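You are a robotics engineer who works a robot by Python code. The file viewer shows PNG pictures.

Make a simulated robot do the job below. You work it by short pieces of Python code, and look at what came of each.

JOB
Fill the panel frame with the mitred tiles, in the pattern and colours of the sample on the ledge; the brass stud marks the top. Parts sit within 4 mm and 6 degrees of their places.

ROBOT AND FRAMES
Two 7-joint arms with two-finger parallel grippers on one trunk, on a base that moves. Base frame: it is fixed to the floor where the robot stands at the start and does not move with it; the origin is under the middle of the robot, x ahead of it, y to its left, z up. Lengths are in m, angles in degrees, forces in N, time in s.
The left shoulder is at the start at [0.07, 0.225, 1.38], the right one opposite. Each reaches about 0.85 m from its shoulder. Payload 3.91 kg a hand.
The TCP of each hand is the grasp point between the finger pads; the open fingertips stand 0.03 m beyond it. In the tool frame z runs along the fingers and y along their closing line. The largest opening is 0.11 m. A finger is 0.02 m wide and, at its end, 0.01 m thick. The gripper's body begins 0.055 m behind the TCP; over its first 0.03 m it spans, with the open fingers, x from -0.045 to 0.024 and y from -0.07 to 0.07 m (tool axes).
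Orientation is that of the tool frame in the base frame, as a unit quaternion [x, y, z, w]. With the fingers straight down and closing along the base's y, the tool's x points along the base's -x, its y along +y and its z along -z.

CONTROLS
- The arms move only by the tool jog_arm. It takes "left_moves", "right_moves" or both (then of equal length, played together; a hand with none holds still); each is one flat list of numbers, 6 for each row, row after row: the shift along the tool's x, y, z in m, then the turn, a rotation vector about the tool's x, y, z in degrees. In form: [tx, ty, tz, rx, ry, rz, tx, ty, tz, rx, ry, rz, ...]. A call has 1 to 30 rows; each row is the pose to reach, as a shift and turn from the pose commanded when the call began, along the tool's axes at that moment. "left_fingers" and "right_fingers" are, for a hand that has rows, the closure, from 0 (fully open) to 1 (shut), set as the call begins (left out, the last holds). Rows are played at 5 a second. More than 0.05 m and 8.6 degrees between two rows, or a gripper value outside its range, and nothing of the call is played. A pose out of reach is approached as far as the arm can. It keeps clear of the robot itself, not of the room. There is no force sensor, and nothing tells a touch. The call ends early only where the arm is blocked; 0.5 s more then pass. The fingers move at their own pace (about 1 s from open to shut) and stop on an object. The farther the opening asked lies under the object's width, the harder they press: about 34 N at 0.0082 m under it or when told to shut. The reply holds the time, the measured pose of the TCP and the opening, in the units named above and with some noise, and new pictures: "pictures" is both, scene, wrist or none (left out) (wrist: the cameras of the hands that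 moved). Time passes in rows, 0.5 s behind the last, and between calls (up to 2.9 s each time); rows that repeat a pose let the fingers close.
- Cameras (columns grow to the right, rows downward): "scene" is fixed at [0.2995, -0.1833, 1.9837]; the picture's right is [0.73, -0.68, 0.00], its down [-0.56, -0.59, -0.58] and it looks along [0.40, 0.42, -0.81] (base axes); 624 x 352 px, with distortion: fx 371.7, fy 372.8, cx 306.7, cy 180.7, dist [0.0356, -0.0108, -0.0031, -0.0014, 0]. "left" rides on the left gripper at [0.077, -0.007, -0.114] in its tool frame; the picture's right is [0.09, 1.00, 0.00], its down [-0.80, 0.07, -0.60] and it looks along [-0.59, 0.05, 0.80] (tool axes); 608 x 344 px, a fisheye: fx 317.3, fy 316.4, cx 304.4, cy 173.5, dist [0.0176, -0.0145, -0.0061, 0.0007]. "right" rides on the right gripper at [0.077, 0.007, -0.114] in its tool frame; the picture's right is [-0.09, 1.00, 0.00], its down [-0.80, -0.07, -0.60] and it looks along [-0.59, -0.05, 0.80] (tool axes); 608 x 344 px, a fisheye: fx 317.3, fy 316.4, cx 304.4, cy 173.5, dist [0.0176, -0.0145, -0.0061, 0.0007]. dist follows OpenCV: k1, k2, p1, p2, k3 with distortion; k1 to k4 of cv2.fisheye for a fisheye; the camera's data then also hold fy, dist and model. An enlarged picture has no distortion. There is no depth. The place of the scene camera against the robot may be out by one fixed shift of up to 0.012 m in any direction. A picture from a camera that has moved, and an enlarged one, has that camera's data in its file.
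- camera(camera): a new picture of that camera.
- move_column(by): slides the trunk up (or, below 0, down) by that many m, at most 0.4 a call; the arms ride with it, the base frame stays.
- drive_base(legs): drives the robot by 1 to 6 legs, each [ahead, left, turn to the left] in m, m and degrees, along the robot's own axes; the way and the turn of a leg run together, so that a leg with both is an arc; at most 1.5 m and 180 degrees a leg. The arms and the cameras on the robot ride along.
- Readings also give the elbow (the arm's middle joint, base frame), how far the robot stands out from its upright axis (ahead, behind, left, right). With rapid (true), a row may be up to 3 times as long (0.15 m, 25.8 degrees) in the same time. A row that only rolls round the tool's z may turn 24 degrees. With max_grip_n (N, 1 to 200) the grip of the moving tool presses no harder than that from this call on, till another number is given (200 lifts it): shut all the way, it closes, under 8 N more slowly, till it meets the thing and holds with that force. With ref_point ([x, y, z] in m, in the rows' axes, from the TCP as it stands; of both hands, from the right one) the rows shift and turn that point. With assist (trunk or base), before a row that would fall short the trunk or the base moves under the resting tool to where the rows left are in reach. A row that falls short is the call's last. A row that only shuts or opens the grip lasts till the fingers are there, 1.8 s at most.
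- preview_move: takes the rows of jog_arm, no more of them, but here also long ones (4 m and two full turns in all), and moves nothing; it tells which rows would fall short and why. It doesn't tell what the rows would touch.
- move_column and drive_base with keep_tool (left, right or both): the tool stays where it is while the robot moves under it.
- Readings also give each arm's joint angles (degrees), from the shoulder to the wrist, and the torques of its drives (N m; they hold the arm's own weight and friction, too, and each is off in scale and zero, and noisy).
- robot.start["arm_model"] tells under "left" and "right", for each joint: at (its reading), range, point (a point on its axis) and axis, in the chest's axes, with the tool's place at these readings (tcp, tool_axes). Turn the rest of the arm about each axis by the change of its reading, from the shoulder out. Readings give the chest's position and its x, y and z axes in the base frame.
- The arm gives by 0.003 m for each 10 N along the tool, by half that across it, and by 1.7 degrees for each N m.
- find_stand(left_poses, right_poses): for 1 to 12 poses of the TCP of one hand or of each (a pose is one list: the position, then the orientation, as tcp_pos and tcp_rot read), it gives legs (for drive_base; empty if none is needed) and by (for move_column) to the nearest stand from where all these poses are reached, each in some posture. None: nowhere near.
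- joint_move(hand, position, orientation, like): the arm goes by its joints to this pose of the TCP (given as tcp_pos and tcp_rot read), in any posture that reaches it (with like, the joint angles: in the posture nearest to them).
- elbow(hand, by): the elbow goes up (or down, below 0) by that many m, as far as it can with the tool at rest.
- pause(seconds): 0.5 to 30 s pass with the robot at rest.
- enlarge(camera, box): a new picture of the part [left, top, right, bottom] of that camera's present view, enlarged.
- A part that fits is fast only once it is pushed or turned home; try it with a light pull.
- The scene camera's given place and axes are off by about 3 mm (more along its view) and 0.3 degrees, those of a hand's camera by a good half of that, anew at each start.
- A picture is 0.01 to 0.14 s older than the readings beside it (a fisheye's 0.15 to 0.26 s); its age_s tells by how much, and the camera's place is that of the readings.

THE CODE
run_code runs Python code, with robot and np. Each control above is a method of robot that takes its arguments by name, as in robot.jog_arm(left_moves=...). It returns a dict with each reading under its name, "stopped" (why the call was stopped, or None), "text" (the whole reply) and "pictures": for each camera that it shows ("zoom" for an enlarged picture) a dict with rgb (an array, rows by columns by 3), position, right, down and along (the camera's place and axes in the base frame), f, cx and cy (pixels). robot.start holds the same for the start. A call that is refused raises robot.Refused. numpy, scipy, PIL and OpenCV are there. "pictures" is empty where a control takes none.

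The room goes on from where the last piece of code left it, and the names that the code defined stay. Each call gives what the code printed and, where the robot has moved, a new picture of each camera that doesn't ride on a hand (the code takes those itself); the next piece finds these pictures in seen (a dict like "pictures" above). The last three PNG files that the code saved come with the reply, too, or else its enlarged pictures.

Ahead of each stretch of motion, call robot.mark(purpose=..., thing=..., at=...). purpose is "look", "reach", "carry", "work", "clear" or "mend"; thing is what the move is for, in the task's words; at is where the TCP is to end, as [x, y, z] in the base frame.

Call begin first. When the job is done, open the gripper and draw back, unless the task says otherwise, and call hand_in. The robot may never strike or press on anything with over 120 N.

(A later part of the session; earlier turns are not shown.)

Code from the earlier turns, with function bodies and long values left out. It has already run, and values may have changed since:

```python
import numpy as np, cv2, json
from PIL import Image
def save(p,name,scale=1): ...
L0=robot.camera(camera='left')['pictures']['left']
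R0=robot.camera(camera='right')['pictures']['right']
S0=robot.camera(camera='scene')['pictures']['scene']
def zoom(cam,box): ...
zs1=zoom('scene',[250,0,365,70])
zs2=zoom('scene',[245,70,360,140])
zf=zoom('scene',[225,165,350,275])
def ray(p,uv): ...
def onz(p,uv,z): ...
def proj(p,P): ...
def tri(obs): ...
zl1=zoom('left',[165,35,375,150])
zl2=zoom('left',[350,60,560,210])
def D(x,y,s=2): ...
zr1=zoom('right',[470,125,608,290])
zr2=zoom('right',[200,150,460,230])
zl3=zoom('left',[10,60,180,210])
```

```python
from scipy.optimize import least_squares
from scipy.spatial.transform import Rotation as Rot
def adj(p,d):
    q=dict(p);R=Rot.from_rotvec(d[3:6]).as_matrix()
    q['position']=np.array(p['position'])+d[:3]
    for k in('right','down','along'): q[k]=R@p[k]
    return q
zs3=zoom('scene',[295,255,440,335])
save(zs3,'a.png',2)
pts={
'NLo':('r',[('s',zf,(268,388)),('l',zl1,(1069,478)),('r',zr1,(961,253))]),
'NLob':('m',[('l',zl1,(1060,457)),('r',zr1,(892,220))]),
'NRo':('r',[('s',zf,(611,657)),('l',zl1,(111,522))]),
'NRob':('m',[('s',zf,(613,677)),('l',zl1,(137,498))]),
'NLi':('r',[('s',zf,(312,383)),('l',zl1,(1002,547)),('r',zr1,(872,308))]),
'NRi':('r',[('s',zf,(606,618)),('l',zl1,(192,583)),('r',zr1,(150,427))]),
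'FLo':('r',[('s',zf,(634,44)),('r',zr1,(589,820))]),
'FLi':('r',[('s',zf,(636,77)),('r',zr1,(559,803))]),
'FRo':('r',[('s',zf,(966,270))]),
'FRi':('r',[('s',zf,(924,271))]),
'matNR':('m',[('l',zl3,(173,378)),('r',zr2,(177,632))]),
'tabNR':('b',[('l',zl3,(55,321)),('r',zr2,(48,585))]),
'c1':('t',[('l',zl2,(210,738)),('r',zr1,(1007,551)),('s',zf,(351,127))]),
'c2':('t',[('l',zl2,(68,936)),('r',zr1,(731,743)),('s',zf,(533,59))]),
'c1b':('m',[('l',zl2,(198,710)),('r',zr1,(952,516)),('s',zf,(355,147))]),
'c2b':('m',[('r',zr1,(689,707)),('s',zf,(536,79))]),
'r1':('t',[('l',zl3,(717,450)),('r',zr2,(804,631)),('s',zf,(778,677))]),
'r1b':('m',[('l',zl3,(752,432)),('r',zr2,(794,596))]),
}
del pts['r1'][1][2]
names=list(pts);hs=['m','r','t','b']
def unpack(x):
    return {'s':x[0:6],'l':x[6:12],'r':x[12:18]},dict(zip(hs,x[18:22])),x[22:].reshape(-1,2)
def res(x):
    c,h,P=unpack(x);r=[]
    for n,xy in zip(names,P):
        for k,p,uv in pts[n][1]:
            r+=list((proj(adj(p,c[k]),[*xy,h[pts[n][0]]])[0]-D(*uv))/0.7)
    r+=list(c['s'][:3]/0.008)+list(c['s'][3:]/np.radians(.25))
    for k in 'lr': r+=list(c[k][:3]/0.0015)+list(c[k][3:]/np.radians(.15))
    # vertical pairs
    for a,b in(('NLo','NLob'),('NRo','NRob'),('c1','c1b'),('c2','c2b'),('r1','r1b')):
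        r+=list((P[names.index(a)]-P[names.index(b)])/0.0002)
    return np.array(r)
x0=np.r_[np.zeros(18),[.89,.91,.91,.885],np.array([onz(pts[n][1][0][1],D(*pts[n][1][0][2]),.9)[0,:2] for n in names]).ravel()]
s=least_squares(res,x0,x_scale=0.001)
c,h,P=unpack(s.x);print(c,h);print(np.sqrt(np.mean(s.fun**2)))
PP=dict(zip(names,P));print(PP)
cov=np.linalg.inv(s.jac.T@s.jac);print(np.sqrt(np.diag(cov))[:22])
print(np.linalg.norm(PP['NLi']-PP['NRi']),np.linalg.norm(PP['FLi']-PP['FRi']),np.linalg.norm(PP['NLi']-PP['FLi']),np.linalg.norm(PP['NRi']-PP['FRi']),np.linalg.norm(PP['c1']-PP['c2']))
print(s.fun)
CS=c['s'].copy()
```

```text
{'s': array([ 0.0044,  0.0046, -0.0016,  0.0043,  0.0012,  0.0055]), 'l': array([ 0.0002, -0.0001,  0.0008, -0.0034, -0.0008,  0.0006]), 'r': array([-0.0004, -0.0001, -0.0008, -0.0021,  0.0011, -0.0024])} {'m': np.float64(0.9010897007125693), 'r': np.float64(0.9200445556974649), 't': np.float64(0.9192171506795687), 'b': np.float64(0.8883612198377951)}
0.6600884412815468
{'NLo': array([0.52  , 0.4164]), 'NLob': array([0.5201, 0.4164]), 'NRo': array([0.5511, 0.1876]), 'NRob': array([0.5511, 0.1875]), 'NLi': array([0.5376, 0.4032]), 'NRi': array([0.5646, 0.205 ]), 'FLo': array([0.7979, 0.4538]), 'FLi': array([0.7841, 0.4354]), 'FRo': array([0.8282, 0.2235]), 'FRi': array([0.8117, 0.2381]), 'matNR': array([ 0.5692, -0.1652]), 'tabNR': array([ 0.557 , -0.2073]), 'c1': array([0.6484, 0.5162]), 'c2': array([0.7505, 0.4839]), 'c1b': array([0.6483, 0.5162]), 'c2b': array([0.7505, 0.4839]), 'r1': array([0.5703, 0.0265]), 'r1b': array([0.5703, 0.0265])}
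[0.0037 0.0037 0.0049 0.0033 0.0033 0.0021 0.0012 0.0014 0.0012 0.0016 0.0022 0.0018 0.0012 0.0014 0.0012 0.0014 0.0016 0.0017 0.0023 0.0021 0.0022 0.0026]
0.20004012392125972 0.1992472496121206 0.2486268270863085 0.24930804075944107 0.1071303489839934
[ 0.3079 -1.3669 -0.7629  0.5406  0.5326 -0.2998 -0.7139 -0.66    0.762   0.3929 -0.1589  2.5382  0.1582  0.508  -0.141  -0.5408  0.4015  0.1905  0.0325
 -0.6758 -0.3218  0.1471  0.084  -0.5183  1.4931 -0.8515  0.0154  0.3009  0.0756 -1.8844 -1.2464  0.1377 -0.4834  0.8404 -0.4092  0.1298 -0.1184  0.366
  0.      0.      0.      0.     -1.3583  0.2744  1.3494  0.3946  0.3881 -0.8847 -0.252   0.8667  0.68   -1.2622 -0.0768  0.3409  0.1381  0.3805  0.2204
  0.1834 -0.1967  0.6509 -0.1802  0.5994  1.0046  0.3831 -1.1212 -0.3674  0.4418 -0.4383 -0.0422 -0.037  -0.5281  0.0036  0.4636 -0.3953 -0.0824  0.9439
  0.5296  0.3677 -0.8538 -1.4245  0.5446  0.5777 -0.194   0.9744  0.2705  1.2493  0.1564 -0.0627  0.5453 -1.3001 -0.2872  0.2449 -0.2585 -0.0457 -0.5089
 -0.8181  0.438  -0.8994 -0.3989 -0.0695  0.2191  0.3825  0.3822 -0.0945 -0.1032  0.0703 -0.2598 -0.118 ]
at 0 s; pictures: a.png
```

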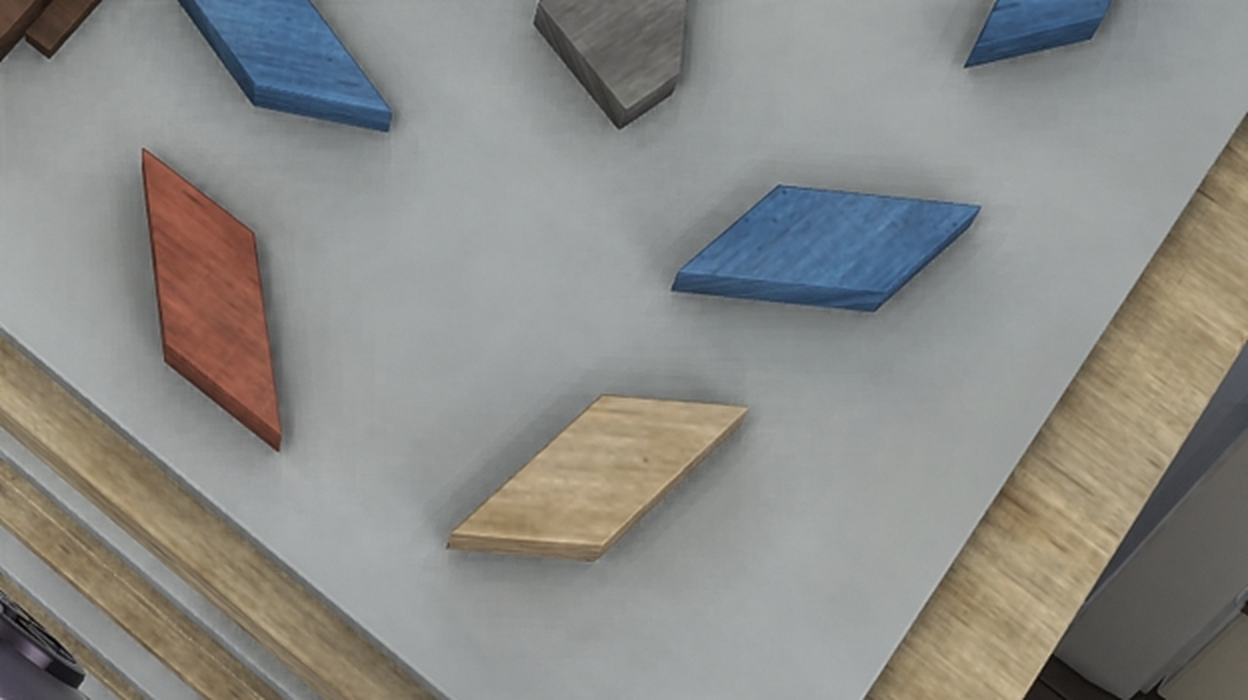

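```python
def ortho(ps,x0,x1,y0,y1,z,res=0.0008):
    xs=np.arange(x1,x0,-res);ys=np.arange(y1,y0,-res)
    X,Y=np.meshgrid(xs,ys,indexing='ij');Pn=np.c_[X.ravel(),Y.ravel(),np.full(X.size,z)]
    out=np.zeros(X.shape+(3,),np.uint8);best=np.zeros(X.shape)
    for p in ps:
        uv=proj(p,Pn).reshape(X.shape+(2,)).astype(np.float32)
        H,W=p['rgb'].shape[:2]
        m=np.minimum(np.minimum(uv[...,0],W-1-uv[...,0]),np.minimum(uv[...,1],H-1-uv[...,1]))
        m[((Pn-p['position'])@p['along']).reshape(X.shape)<0.01]=-1
        im=cv2.remap(p['rgb'],uv[...,0],uv[...,1],cv2.INTER_CUBIC)
        k=m>best;out[k]=im[k];best[k]=m[k]
    return out
def grid(im,x1,y1,res,step=0.05):
    im=im.copy();H,W=im.shape[:2]
    for x in np.arange(np.floor(x1/step)*step,x1-H*res,-step):
        r=int(round((x1-x)/res));cv2.line(im,(0,r),(12,r),(255,255,0),1);cv2.putText(im,'%.2f'%x,(14,r+4),0,0.4,(255,255,0),1)
    for y in np.arange(np.floor(y1/step)*step,y1-W*res,-step):
        r=int(round((y1-y)/res));cv2.line(im,(r,0),(r,12),(255,255,0),1);cv2.putText(im,'%.2f'%y,(r-14,24),0,0.4,(255,255,0),1)
    return im
def scene_tiles():
    out=[]
    for cx_,cy_ in [(235,135),(305,150),(225,190),(300,195),(370,205),(265,235),(335,245),(405,250),(330,290),(385,295)]:
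        out.append(zoom('scene',[cx_-52,cy_-29,cx_+52,cy_+29]))
    return out
SZ=scene_tiles()
O=ortho([adj(p,CS) for p in SZ],0.45,1.05,-0.2,0.85,0.919)
Image.fromarray(grid(O,1.05,0.85,0.0008)).save('a.png')
print(O.shape)
```

```text
(751, 1313, 3)
at 0 s; pictures: a.png
```

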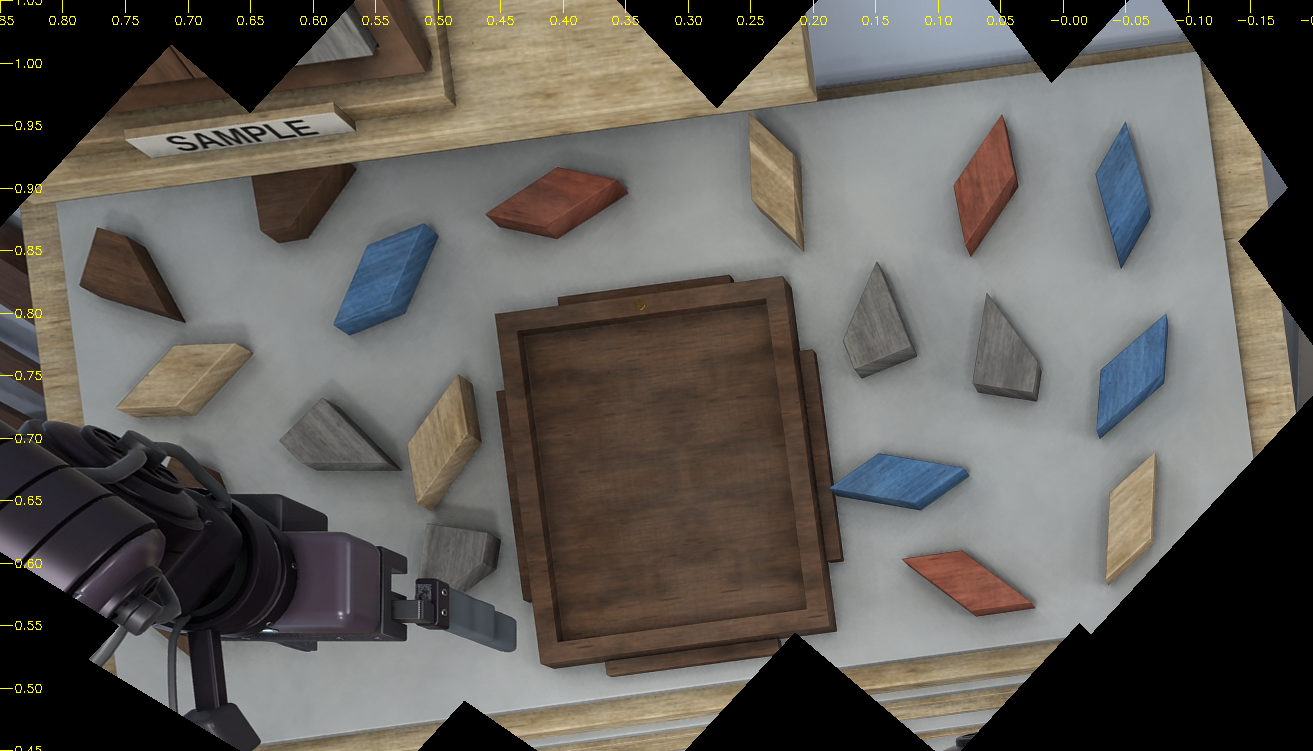

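```python
zg=zoom('scene',[330,110,480,260])
zg2=zoom('scene',[215,75,330,150])
save(zg,'a.png',2);save(zg2,'b.png',2)
```

```text
at 0 s; pictures: a.png, b.png
```

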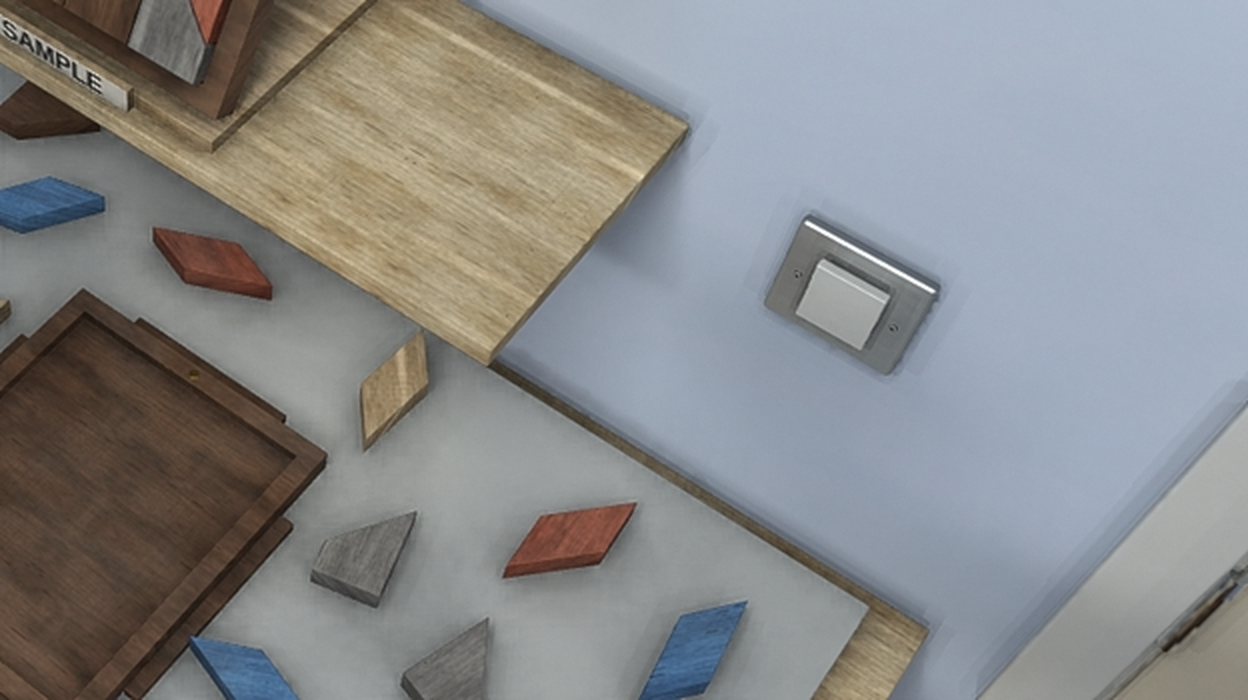

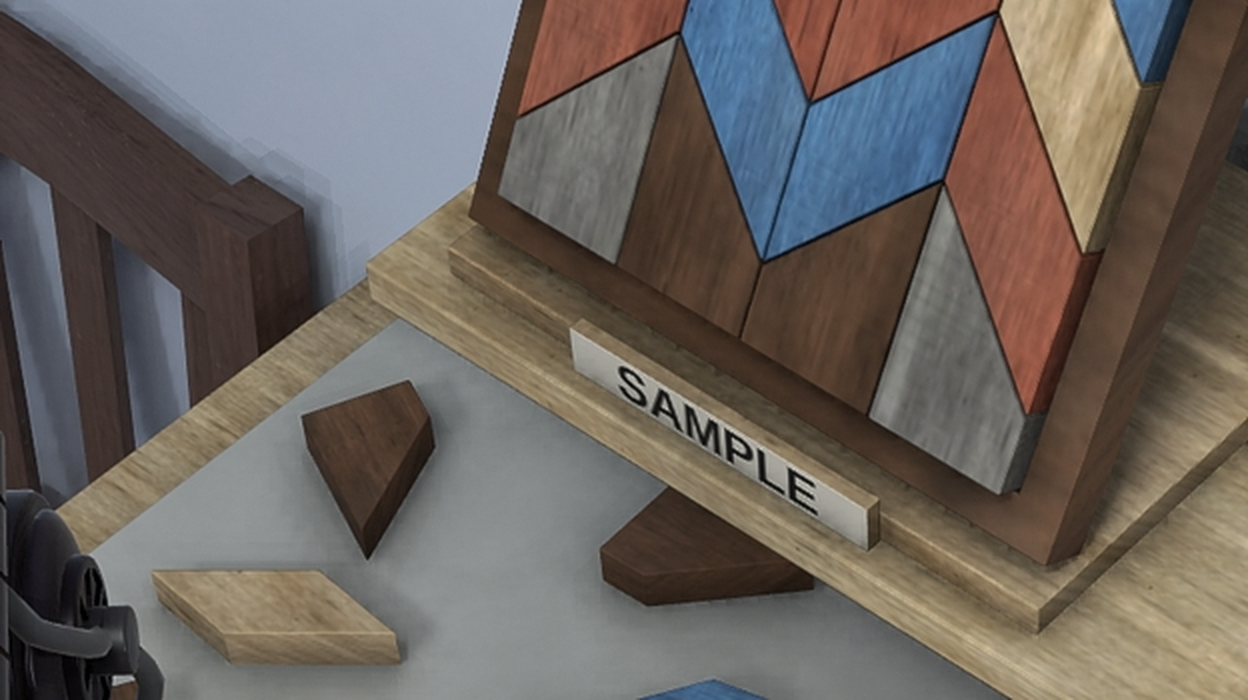

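```python
g=adj(zg,CS);g2=adj(zg2,CS)
A=onz(g,D(928,630),0.895)[0];B=onz(g,D(497,360),0.895)[0];print('table back',A,B)
u=(B-A)/np.linalg.norm(B-A);n=np.array([u[1],-u[0],0]);print(n,np.degrees(np.arctan2(n[1],n[0])))
for gap in (0,0.01,0.02):
    d=ray(g,D(688,123))[0];t=((A+n*gap-g['position'])@n)/(d@n);Pb=g['position']+t*d
    print('ledge back-right',Pb,'front right',onz(g,D(489,352),Pb[2]),'front left',onz(g2,D(367,262),Pb[2]))
# sample pose by PnP: tile-top points
a1=adj(zs1,CS);a2=adj(zs2,CS)
obs=[(a1,(368,43),(0,4,0)),(a1,(513,111),(0,3,0)),(a1,(673,183),(0,2,0)),(a1,(835,259),(0,1,0)),(a1,(1008,339),(0,0,0)),
 (a1,(485,215),(1,3,0)),(a1,(802,367),(1,1,0)),(a1,(582,486),(1,2,1)),(a1,(286,340),(1,4,1)),(a1,(899,646),(1,0,1)),
 (a1,(429,415),(2,3,0)),(a1,(736,570),(2,1,0)),(a1,(525,677),(2,2,1)),(a1,(240,525),(2,4,1)),(a1,(377,605),(3,3,0)),
 (a2,(724,64),(3,1,0)),(a2,(521,160),(3,2,1)),(a2,(382,86),(4,3,0)),(a2,(665,246),(4,1,0)),(a2,(472,329),(4,2,1)),(a2,(207,176),(4,4,1)),(a2,(754,496),(4,0,1)),(a2,(815,321),(3,0,1)),(a2,(877,140),(2,0,1)),
 (a2,(188,258),(5,4,0)),(a2,(315,333),(5,3,0)),(a2,(447,412),(5,2,0)),(a2,(586,494),(5,1,0)),(a2,(728,579),(5,0,0))]
W=0.049
def sp(x,i,j,k):
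    s_,h_,o_=x[6:9]
    v=0 if i==0 else (2*s_+3*h_+o_ if i==5 else s_+(i-1)*h_+k*o_)
    return x[:3]+Rot.from_rotvec(x[3:6]).apply([-v,j*W,0])
def rs(x): return np.concatenate([proj(p,sp(x,*ijk))[0]-D(*uv) for p,uv,ijk in obs])
s=least_squares(rs,np.r_[0.95,0.4,1.4,0,-1.2,0,.025,.05,.05],x_scale=0.01)
print(s.x,np.sqrt(np.mean(s.fun**2)));print(sp(s.x,5,0,0),sp(s.x,5,4,0),sp(s.x,0,0,0),sp(s.x,0,4,0))
print(s.fun)
```

```text
table back [ 1.0394 -0.1438  0.895 ] [0.9948 0.2036 0.895 ]
[0.9919 0.1274 0.    ] 7.31884139648611
ledge back-right [1.0046 0.1267 1.2136] front right [[0.7931 0.0979 1.2136]] front left [[0.7345 0.5599 1.2136]]
ledge back-right [1.0142 0.1309 1.2031] front right [[0.7998 0.1017 1.2031]] front left [[0.7404 0.57   1.2031]]
ledge back-right [1.0237 0.135  1.1927] front right [[0.8065 0.1055 1.1927]] front left [[0.7462 0.5801 1.1927]]
[ 0.8977  0.3335  1.4744  0.0755 -1.0771  0.1189  0.0247  0.0493  0.0479] 0.6136206503762576
[0.7829 0.3188 1.2583] [0.7567 0.5131 1.259 ] [0.8977 0.3335 1.4744] [0.8715 0.5278 1.4751]
[-2.4177 -0.6184  0.7867  0.2487 -0.469   0.516   0.5022  0.2694 -0.5973 -0.3977  0.4095  0.3585 -0.1926 -0.5453 -0.1019  0.0143  0.9442 -1.0502  0.1473
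  0.0236  0.7706  0.5352 -0.1952  0.0356 -0.3074  0.5523 -0.0536  0.8576  0.5358  0.6227 -0.3317 -0.518   0.8748 -0.6351  0.4548  0.0972 -0.1036 -0.9765
 -0.2044  0.4433  0.3743 -0.2789  0.4947 -0.111   0.2596  0.7296  1.1533 -0.0937 -0.4757 -0.562  -0.1266  0.1244 -0.0235  0.1587 -1.0451  0.1137 -1.061
  0.0673]
at 0 s; pictures: none, as the robot has not moved
```

```python
from scipy.ndimage import map_coordinates, gaussian_filter1d
TH=0.018; ZM=0.901
def shape(kind,sp_):
    # local: a along the column (+ = panel top), b to the left. CCW seen from above
    w,h,o,s_=sp_   # width, column side of parallelogram, slant offset, short side of trapezoid
    if kind=='/': V=[(-h/2-o/2,w/2),(-h/2+o/2,-w/2),(h/2+o/2,-w/2),(h/2-o/2,w/2)]
    if kind=='\\':V=[(-h/2+o/2,w/2),(-h/2-o/2,-w/2),(h/2-o/2,-w/2),(h/2+o/2,w/2)]
    # trapezoids as they lie in the bottom row, tip toward +a; origin = middle of the square part
    if kind=='P': V=[(-s_/2,w/2),(-s_/2,-w/2),(s_/2+o,-w/2),(s_/2,w/2)]
    if kind=='Q': V=[(-s_/2,w/2),(-s_/2,-w/2),(s_/2,-w/2),(s_/2+o,w/2)]
    return np.array(V)
def R2(a): return np.array([[np.cos(a),-np.sin(a)],[np.sin(a),np.cos(a)]])
def poly(kind,pose,sp_): return shape(kind,sp_)@R2(pose[2]).T+pose[:2]
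def prism_edges(V,zt,zb,cam,top_only=False):
    # list of (A,B,type); V ccw
    n=len(V);E=[];vis=[]
    for i in range(n):
        a,b=V[i],V[(i+1)%n];nr=np.array([b[1]-a[1],a[0]-b[0]]);nr/=np.linalg.norm(nr)
        vis.append((cam[:2]-a)@nr>0)
    for i in range(n):
        a,b=V[i],V[(i+1)%n]
        if not vis[i]: E.append((np.r_[a,zt],np.r_[b,zt],'sil'))
        else:
            E.append((np.r_[a,zt],np.r_[b,zt],'in'))
            if not top_only: E.append((np.r_[a,zb],np.r_[b,zb],'bot'))
    return E
def lab(p):
    if '_f' not in p:
        p['_f']=cv2.GaussianBlur(p['rgb'].astype(np.float32),(0,0),0.6)
    return p['_f']
def find_edge(p,A,B,rng,n=12,lo=0.12,hi=0.88,mask=None,minpk=2.5):
    # returns list of (t, measured uv, normal, strength)
    im=lab(p);H,W=im.shape[:2];out=[]
    ts=np.linspace(lo,hi,n);Pn=A+ts[:,None]*(B-A)
    uv=proj(p,Pn);uv2=proj(p,Pn+1e-3*(B-A));tg=uv2-uv;tg/=np.linalg.norm(tg,axis=1,keepdims=True)
    L=np.linalg.norm(uv[-1]-uv[0])/max(n-1,1)
    s=np.arange(-rng-1.5,rng+1.51,0.25)
    for t,c_,d in zip(ts,uv,tg):
        nr=np.array([-d[1],d[0]])
        if min(c_[0],c_[1],W-1-c_[0],H-1-c_[1])<rng+3: continue
        if mask is not None and mask(p,c_): continue
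        al=np.linspace(-L/2,L/2,5)
        q=c_[None,None]+s[:,None,None]*nr+al[None,:,None]*d
        pr=np.stack([map_coordinates(im[...,k],[q[...,1],q[...,0]],order=1).mean(1) for k in range(3)],1)
        gr=np.linalg.norm(gaussian_filter1d(pr,2,axis=0,order=1)*4,axis=1)
        gw=gr*np.exp(-0.5*(s/(rng*0.9))**2);gw[:6]=0;gw[-6:]=0
        i=int(np.argmax(gw))
        while 0<i<len(s)-1 and (gr[i+1]>gr[i] or gr[i-1]>gr[i]): i+=1 if gr[i+1]>gr[i-1] else -1
        if i<=3 or i>=len(s)-4 or gr[i]<minpk: continue
        den=gr[i-1]-2*gr[i]+gr[i+1];off=s[i]+(0.25*0.5*(gr[i-1]-gr[i+1])/den if den<0 else 0)
        out.append((t,c_+off*nr,nr,gr[i]))
    return out
def fit(model,x0,rngs=(8,4,2.5),prior=None,mask=None,n=12,xs=1e-3,wt={'sil':1,'in':0.5,'bot':0.5}):
    # model(x)-> list of (p,A,B,type)
    x=np.array(x0,float)
    for rng in rngs:
        E=model(x);M=[find_edge(p,A,B,rng,n=n,mask=mask) for p,A,B,ty in E]
        M=[(np.array([m[0] for m in mm]),np.array([m[1] for m in mm]),np.array([m[2] for m in mm]),np.minimum(1,np.array([m[3] for m in mm])/10)) if mm else None for mm in M]
        def r(x):
            o=[]
            E2=model(x)
            for (p,A,B,ty),m in zip(E2,M):
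                if m is None: continue
                o.append(((proj(p,A+m[0][:,None]*(B-A))-m[1])*m[2]).sum(1)*m[3]*wt[ty])
            if prior: o.append(prior(x))
            return np.concatenate(o)
        s=least_squares(r,x,loss='soft_l1',f_scale=0.4,x_scale=xs);x=s.x
    return x,s
def draw(p,E,scale=2,col=(0,255,0),im=None):
    if im is None: im=cv2.resize(p['rgb'],None,fx=scale,fy=scale,interpolation=cv2.INTER_CUBIC)
    for e in E:
        A,B=e[-3],e[-2]
        uv=(proj(p,A+np.linspace(0,1,14)[:,None]*(B-A))+0.5)*scale-0.5
        for q in uv:
            if np.all(np.abs(q)<5000): cv2.circle(im,(int(round(q[0]*16)),int(round(q[1]*16))),14,col,-1,cv2.LINE_AA,4)
    return im
def fixed_edges(kind,pose,sp_,zt,cam):
    V=poly(kind,pose,sp_);E=prism_edges(V,zt,zt-TH,cam);idx=[]
    for A,B,ty in E:
        i=int(np.argmin(np.linalg.norm(V-A[:2],axis=1)));idx.append((i,(i+1)%4,ty))
    return idx
def mk_edges(idx,V,zt,th): return [(np.r_[V[i],zt-(th if ty=='bot' else 0)],np.r_[V[j],zt-(th if ty=='bot' else 0)],ty) for i,j,ty in idx]
def o2w(px): return np.array([1.05-px[1]*0.0008,0.85-px[0]*0.0008])
clicks={'red1':[(486,213),(557,167),(618,176),(547,222)],'cream1':[(750,113),(796,153),(797,238),(751,198)],
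'red2':[(1002,115),(1017,177),(970,247),(953,187)],'blue1':[(1126,122),(1151,206),(1122,259),(1095,176)],
'blue2':[(1167,314),(1164,374),(1099,430),(1101,369)],'cream2':[(1156,453),(1154,539),(1108,580),(1110,494)],
'red3':[(902,559),(962,549),(1033,603),(971,611)],'blue3':[(830,488),(879,453),(964,467),(916,503)],
'blue4':[(426,224),(395,303),(334,323),(368,244)],'cream3':[(116,408),(173,344),(236,343),(178,406)],
'cream4':[(460,374),(463,433),(414,502),(408,442)],
'greyE':[(877,262),(843,338),(859,370),(913,346)],'greyF':[(988,294),(974,384),(1036,392),(1040,361)],
'greyC':[(323,398),(279,440),(301,462),(386,462)],'brownA':[(97,228),(131,232),(167,311),(79,283)]}
cw={k:np.array([o2w(q) for q in v]) for k,v in clicks.items()}
l2=adj(zl2,c['l'])
for k,v in {'greyD':[(293,514),(203,695),(75,668),(100,612)],'red4':[(773,523),(579,653),(438,652),(630,523)],'brownH':[(864,454),(942,590),(907,651),(769,654)],'brownG':[(633,682),(768,766),(665,857),(622,832)]}.items():
    cw[k]=onz(l2,[D(*q) for q in v],0.919)[:,:2]
SP=np.array([0.0485,0.0485,0.0475,0.0245])
def init_pose(Q,kinds,sp_=None):
    sp_=SP if sp_ is None else sp_
    Q=np.array(Q);cen=Q.mean(0);Q=Q[np.argsort(np.arctan2(*(Q-cen).T[::-1]))];best=[]
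    for kd in kinds:
        V=shape(kd,sp_)
        for sh in range(4):
            Qs=np.roll(Q,sh,0);a=V-V.mean(0);b=Qs-cen
            an=np.arctan2((a[:,0]*b[:,1]-a[:,1]*b[:,0]).sum(),(a*b).sum());t=cen-R2(an)@V.mean(0)
            best.append((np.abs(V@R2(an).T+t-Qs).mean(),kd,np.r_[t,an]))
    best.sort(key=lambda z:z[0]);return best[0]
T={}
for k,Q in cw.items():
    e,kd,po=init_pose(Q,['/','\\','P','Q']);T[k]={'kind':kd,'pose':po};print(k,kd,po[:2],round(np.degrees(po[2]),1),round(e*1000,1))
```

```text
red1 \ [0.8944 0.4084] 78.8 0.9
cream1 / [0.9096 0.2312] 47.2 0.5
red2 / [0.9048 0.0616] -167.4 0.9
blue1 \ [ 0.8974 -0.0488] 151.4 0.8
blue2 / [ 0.7526 -0.0562] -3.5 0.4
cream2 \ [ 0.6368 -0.0556] 132.6 0.5
red3 / [0.5856 0.0764] -81.6 0.8
blue3 / [0.6678 0.1322] -54.0 0.5
blue4 \ [0.8312 0.5454] 110.8 0.9
cream3 \ [0.7498 0.7094] 91.9 0.6
cream4 / [0.6998 0.501 ] 7.6 1.0
greyE P [0.7759 0.1469] 23.1 1.0
greyF Q [0.752 0.044] -8.0 0.4
greyC Q [0.7061 0.6005] -135.6 0.1
brownA P [0.8428 0.7665] -107.4 1.3
greyD P [0.6164 0.4863] 171.6 0.4
red4 \ [0.5781 0.6333] 94.9 0.4
brownH Q [0.5818 0.7259] -173.8 0.3
brownG P [0.6593 0.7081] -112.6 0.9
at 0 s; pictures: none, as the robot has not moved
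```

```python
SA=[adj(p,CS) for p in SZ]
def best_view(ps,xy,z=0.919):
    m=[]
    for p in ps:
        uv=proj(p,[*xy,z])[0];H,W=p['rgb'].shape[:2];m.append(min(uv[0],uv[1],W-uv[0],H-uv[1]))
    return ps[int(np.argmax(m))]
use=['red1','cream1','red2','blue1','blue2','cream2','red3','blue3','blue4','cream3','cream4','greyE','greyF','greyC','brownA']
TZ={}
for k in use:
    V=poly(T[k]['kind'],T[k]['pose'],SP);uv=proj(adj(S0,CS),[*V.mean(0),0.915])[0]
    TZ[k]=adj(zoom('scene',[uv[0]-52,uv[1]-29,uv[0]+52,uv[1]+29]),CS)
idx={k:fixed_edges(T[k]['kind'],T[k]['pose'],SP,0.919,TZ[k]['position']) for k in use}
def model(x):
    E=[]
    for i,k in enumerate(use):
        V=poly(T[k]['kind'],x[5+3*i:8+3*i],x[:4]);E+=[(TZ[k],*e) for e in mk_edges(idx[k],V,0.919,x[4])]
    return E
x,s=fit(model,np.r_[SP,TH,np.concatenate([T[k]['pose'] for k in use])],rngs=(5,3,2),n=8)
print(x[:5]*1000,np.sqrt(np.mean(s.fun**2)))
for i,k in enumerate(use): T[k]['pose']=x[5+3*i:8+3*i]
ims=[]
for k in use:
    im=draw(TZ[k],[e for e in model(x) if e[0] is TZ[k]],1);ims.append(im[55:295,192:432])
Image.fromarray(np.vstack([np.hstack(ims[i*5:i*5+5]) for i in range(3)])).save('a.png')
SPfit=x[:5].copy()
```

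```text
[49.247  48.6393 49.2732 24.3708 19.037 ] 0.2352055938668856
at 0 s; pictures: a.png
```

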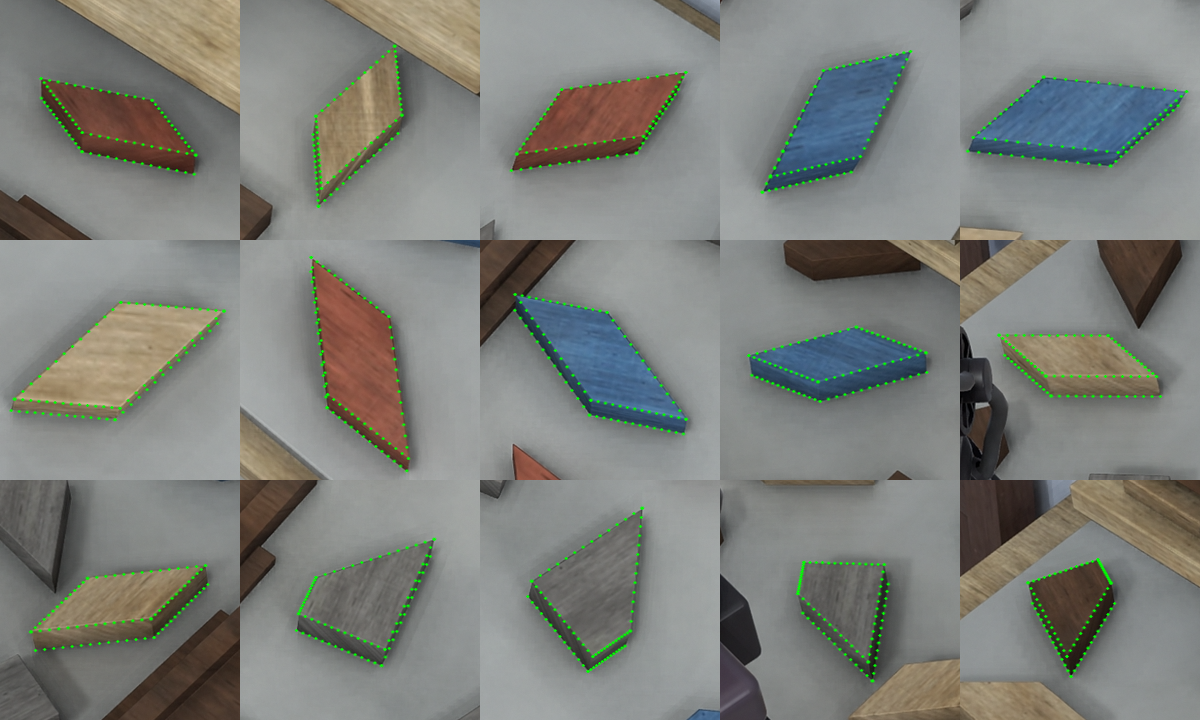

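```python
def fr_pt(fp,u,v,z): return np.r_[fp[:2]+R2(fp[2])@[u,v],z]
def frame_edges(fp,Lu,Lv,rw,zr,dep,cam,floor=True):
    E=[]
    for (hu,hv,ty) in ((Lu/2,Lv/2,'i'),(Lu/2+rw,Lv/2+rw,'o')):
        C=[(-hu,hv),(-hu,-hv),(hu,-hv),(hu,hv)]
        for i in range(4):
            a,b=C[i],C[(i+1)%4]
            E.append((fr_pt(fp,*a,zr),fr_pt(fp,*b,zr),'sil' if ty=='i' else 'in'))
            if ty=='i' and floor and i in floor: E.append((fr_pt(fp,*a,zr-dep),fr_pt(fp,*b,zr-dep),'bot'))
    return E
# sides: 0 near,1 right,2 far,3 left
fa=adj(zoom('scene',[228,168,345,272]),CS);la=adj(zl1,c['l']);ra=adj(zr1,c['r'])
def model(x):
    E=[(fa,*e) for e in frame_edges(x[:3],*x[3:6],0.920,x[6],None,floor=[2,3])]
    return E
FP=np.array([0.6745,0.3204,np.radians(7.6)])
x,s=fit(model,np.r_[FP,0.249,0.2,0.015,0.01],rngs=(3,2,1.5),n=20)
print(x,np.degrees(x[2]),np.sqrt(np.mean(s.fun**2)))
im=draw(fa,model(x),2);Image.fromarray(im).save('a.png')
xf=x.copy()
Image.fromarray(draw(ra,frame_edges(x[:3],*x[3:6],0.920,x[6],None,floor=[2,3]),2)).save('b.png')
```

```text
[0.6739 0.3205 0.1316 0.2509 0.2013 0.0156 0.0092] 7.540248411492154 0.07298605102218372
at 0 s; pictures: a.png, b.png
```

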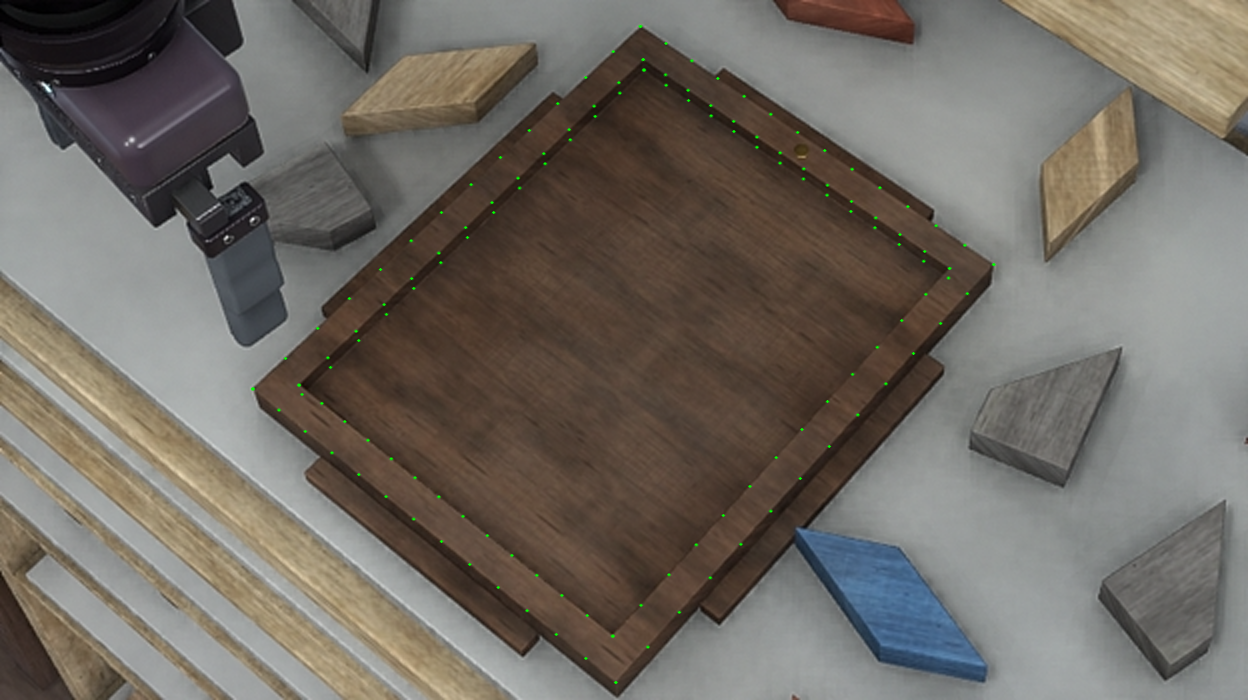

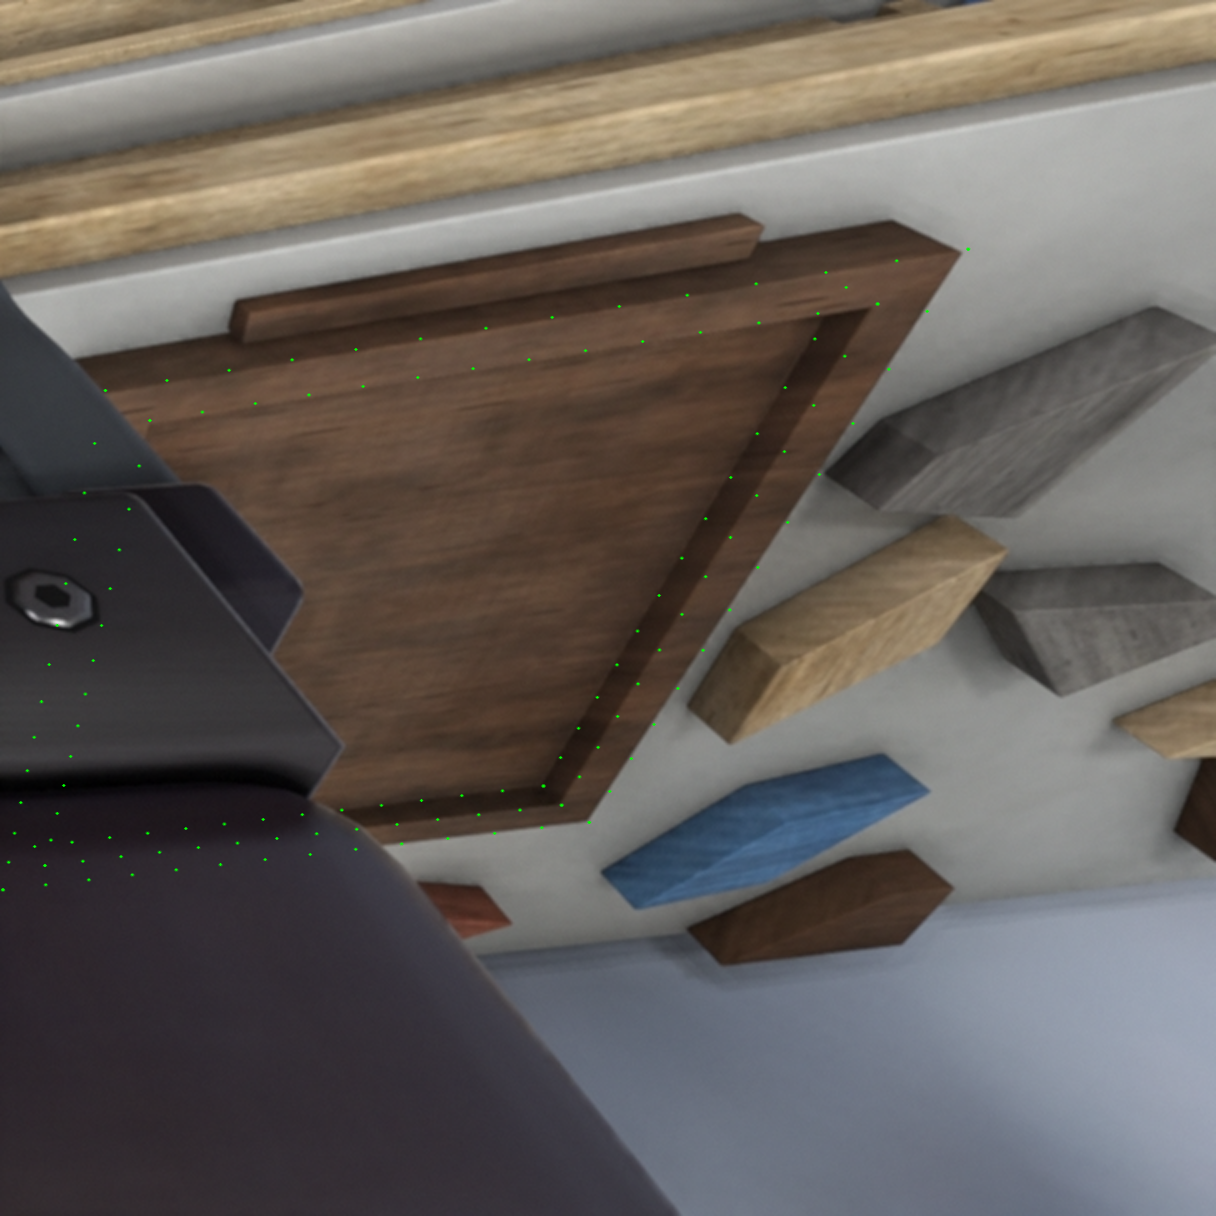

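```python
FP=xf[:3].copy()
AM=robot.start['arm_model']
def state_of(r): return r
ST=robot.start
def fk(hand,q,chest=None,full=False):
    m=AM[hand];dq=np.radians(np.array(q)-m['at']);R=np.eye(3);t=np.zeros(3);pts=[];axs=[]
    for i in range(7):
        a=np.array(m['axis'][i]);a=a/np.linalg.norm(a);p=np.array(m['point'][i])
        pts.append(R@p+t);axs.append(R@a)
        Ri=cv2.Rodrigues(a*dq[i])[0]
        t=t+R@(p-Ri@p);R=R@Ri
    P=R@m['tcp']+t;Rt=R@np.array(m['tool_axes']).T
    pts=np.array(pts);axs=np.array(axs)
    if chest is not None:
        cp,cR=chest;P=cR@P+cp;Rt=cR@Rt;pts=pts@cR.T+cp;axs=axs@cR.T
    return (P,Rt,pts,axs) if full else (P,Rt)
def chest_of(r): return (np.array(r['chest position']),np.array(r['chest axes']).T)
for hnd in('left','right'):
    P,Rt,pts_,axs=fk(hnd,ST[hnd+'_joint angles'],chest_of(ST),True);print(P,ST[hnd+'_tcp_pos']);print(Rt);print(pts_)
za=adj(zoom('scene',[140,100,260,225]),CS)
im=cv2.resize(za['rgb'],None,fx=2,fy=2,interpolation=cv2.INTER_CUBIC)
P,Rt,pts_,axs=fk('left',ST['left_joint angles'],chest_of(ST),True)
for q in proj(za,np.vstack([pts_,P,ST['left_tcp_pos']])): cv2.circle(im,(int(q[0]*2),int(q[1]*2)),4,(0,255,0),-1)
print(za['f'],np.linalg.norm(pts_[4]-za['position']))
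Image.fromarray(im).save('a.png')
zb=zoom('scene',[212,178,250,222]);save(zb,'b.png',2)
r=robot.preview_move(left_moves=[0,0,0.05,0,0,0]);print(r)
```

```text
[0.4799 0.3557 1.207 ] [0.4857, 0.3561, 1.2029]
[[-1.     -0.0007  0.0039]
 [-0.0007  1.      0.0004]
 [-0.0039  0.0004 -1.    ]]
[[0.0694 0.1556 1.3805]
 [0.0694 0.2256 1.3805]
 [0.1045 0.2905 1.4321]
 [0.2048 0.4357 1.5477]
 [0.4539 0.3258 1.461 ]
 [0.4792 0.3555 1.397 ]
 [0.4794 0.3556 1.342 ]]
[ 0.367  -0.0535  1.1194] [0.3723, -0.0535, 1.1169]
[[-1.      0.0005  0.0026]
 [ 0.0005  1.      0.0003]
 [-0.0026  0.0003 -1.    ]]
[[ 0.0694 -0.1544  1.3805]
 [ 0.0694 -0.2244  1.3805]
 [ 0.1427 -0.2537  1.4239]
 [ 0.3237 -0.3058  1.519 ]
 [ 0.3469 -0.0563  1.3818]
 [ 0.3664 -0.0535  1.3094]
 [ 0.3666 -0.0535  1.2544]]
1047.7 0.7406711066065217
{'stopped': None, 'text': 'every row is in reach', 'every row is in reach': '', 'pictures': {}}
at 0 s; pictures: scene, a.png, b.png
```

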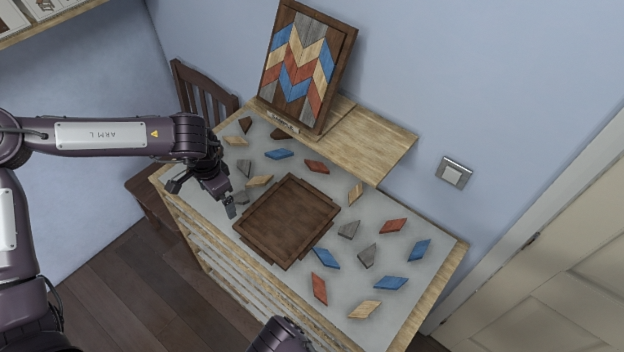

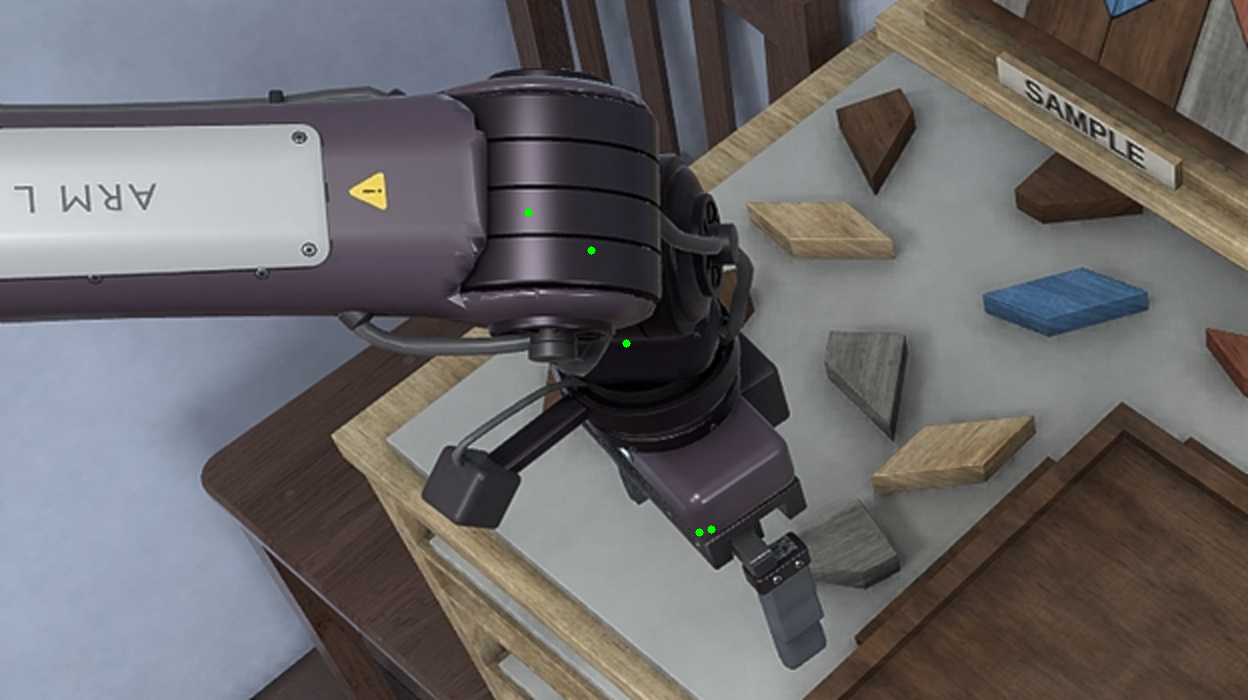

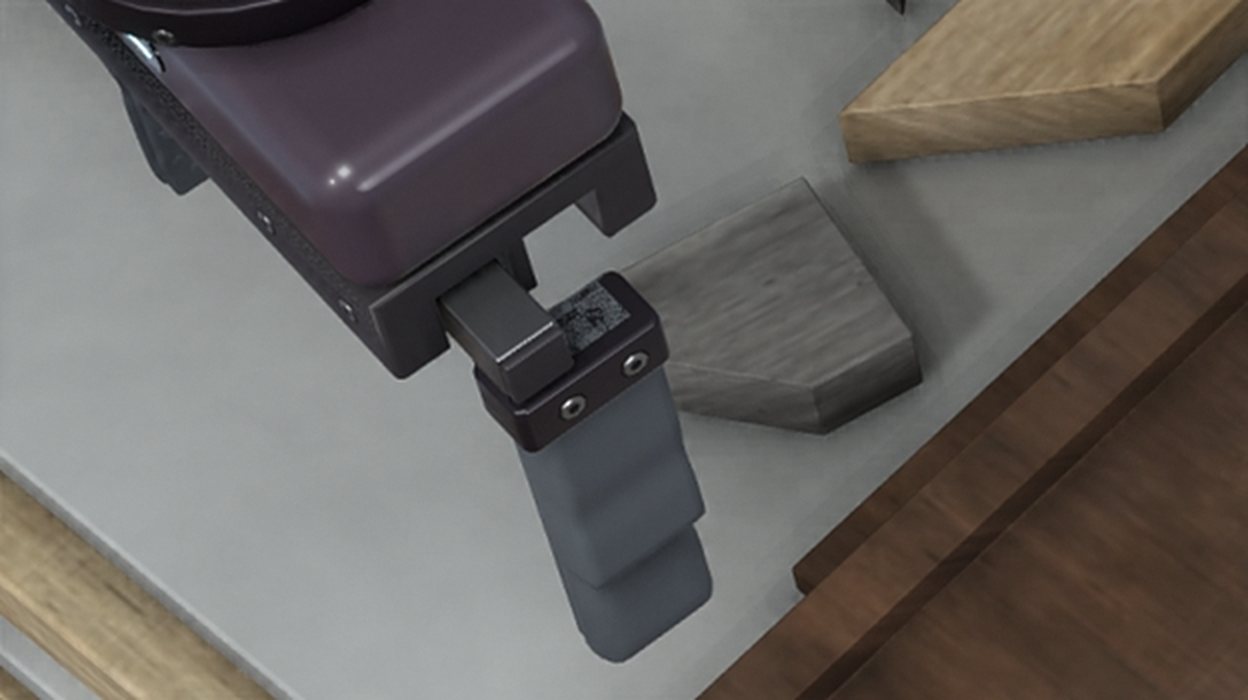

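```python
def tool_of(r,hand): return np.array(r[hand+'_tcp_pos']),Rot.from_quat(r[hand+'_tcp_rot']).as_matrix()
CAMT={'left':dict(position=np.array([0.077,-0.007,-0.114])),'right':dict(position=np.array([0.077,0.007,-0.114]))}
def in_tool(p,P,R):
    q=dict(p);q['position']=R.T@(np.array(p['position'])-P)
    for k in('right','down','along'): q[k]=R.T@p[k]
    return q
for hnd,p in(('left',L0),('right',R0)):
    q=in_tool(p,*tool_of(ST,hnd));print(hnd,[q[k] for k in('position','right','down','along')])
def on_y(p,uv,y):
    d=ray(p,uv)[0];return p['position']+d*(y-p['position'][1])/d[1]
t1=in_tool(zl1,*tool_of(ST,'left'));t2=in_tool(zl2,*tool_of(ST,'left'))
for uv in[(227,697),(250,875),(0,1015),(70,1195)]: print(on_y(t1,D(*uv),-0.055))
for uv in[(260,605),(217,735),(480,1003),(337,994)]: print(on_y(t2,D(*uv),0.055))
t3=in_tool(zr2,*tool_of(ST,'right'))
for uv in[(962,229),(944,378),(1097,668)]: print(on_y(t3,D(*uv),0.055))
za=zoom('left',[150,90,230,170]);zb=zoom('left',[385,105,465,185])
def bright(p,g=0.6): 
    q=dict(p);q['rgb']=(255*(p['rgb']/255.)**g).astype(np.uint8);return q
save(bright(za),'a.png',2);save(bright(zb),'b.png',2)
```

```text
left [array([ 0.0773, -0.0066, -0.1136]), array([ 0.088 ,  0.9961, -0.0007]), array([-0.7996,  0.0702, -0.5965]), array([-0.594 ,  0.053 ,  0.8026])]
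right [array([ 0.0766,  0.0076, -0.1151]), array([-0.0894,  0.996 , -0.0013]), array([-0.8011, -0.0726, -0.5943]), array([-0.5919, -0.0521,  0.8043])]
[ 0.0122 -0.055   0.0261]
[-0.0061 -0.055   0.0258]
[ 0.0122 -0.055  -0.025 ]
[-0.0062 -0.055  -0.0218]
[0.0102 0.055  0.0297]
[-0.0091  0.055   0.0298]
[ 0.0077  0.055  -0.0379]
[-0.0095  0.055  -0.0192]
[0.0092 0.055  0.025 ]
[-0.0093  0.055   0.0245]
[-0.01    0.055  -0.0248]
at 0 s; pictures: a.png, b.png
```

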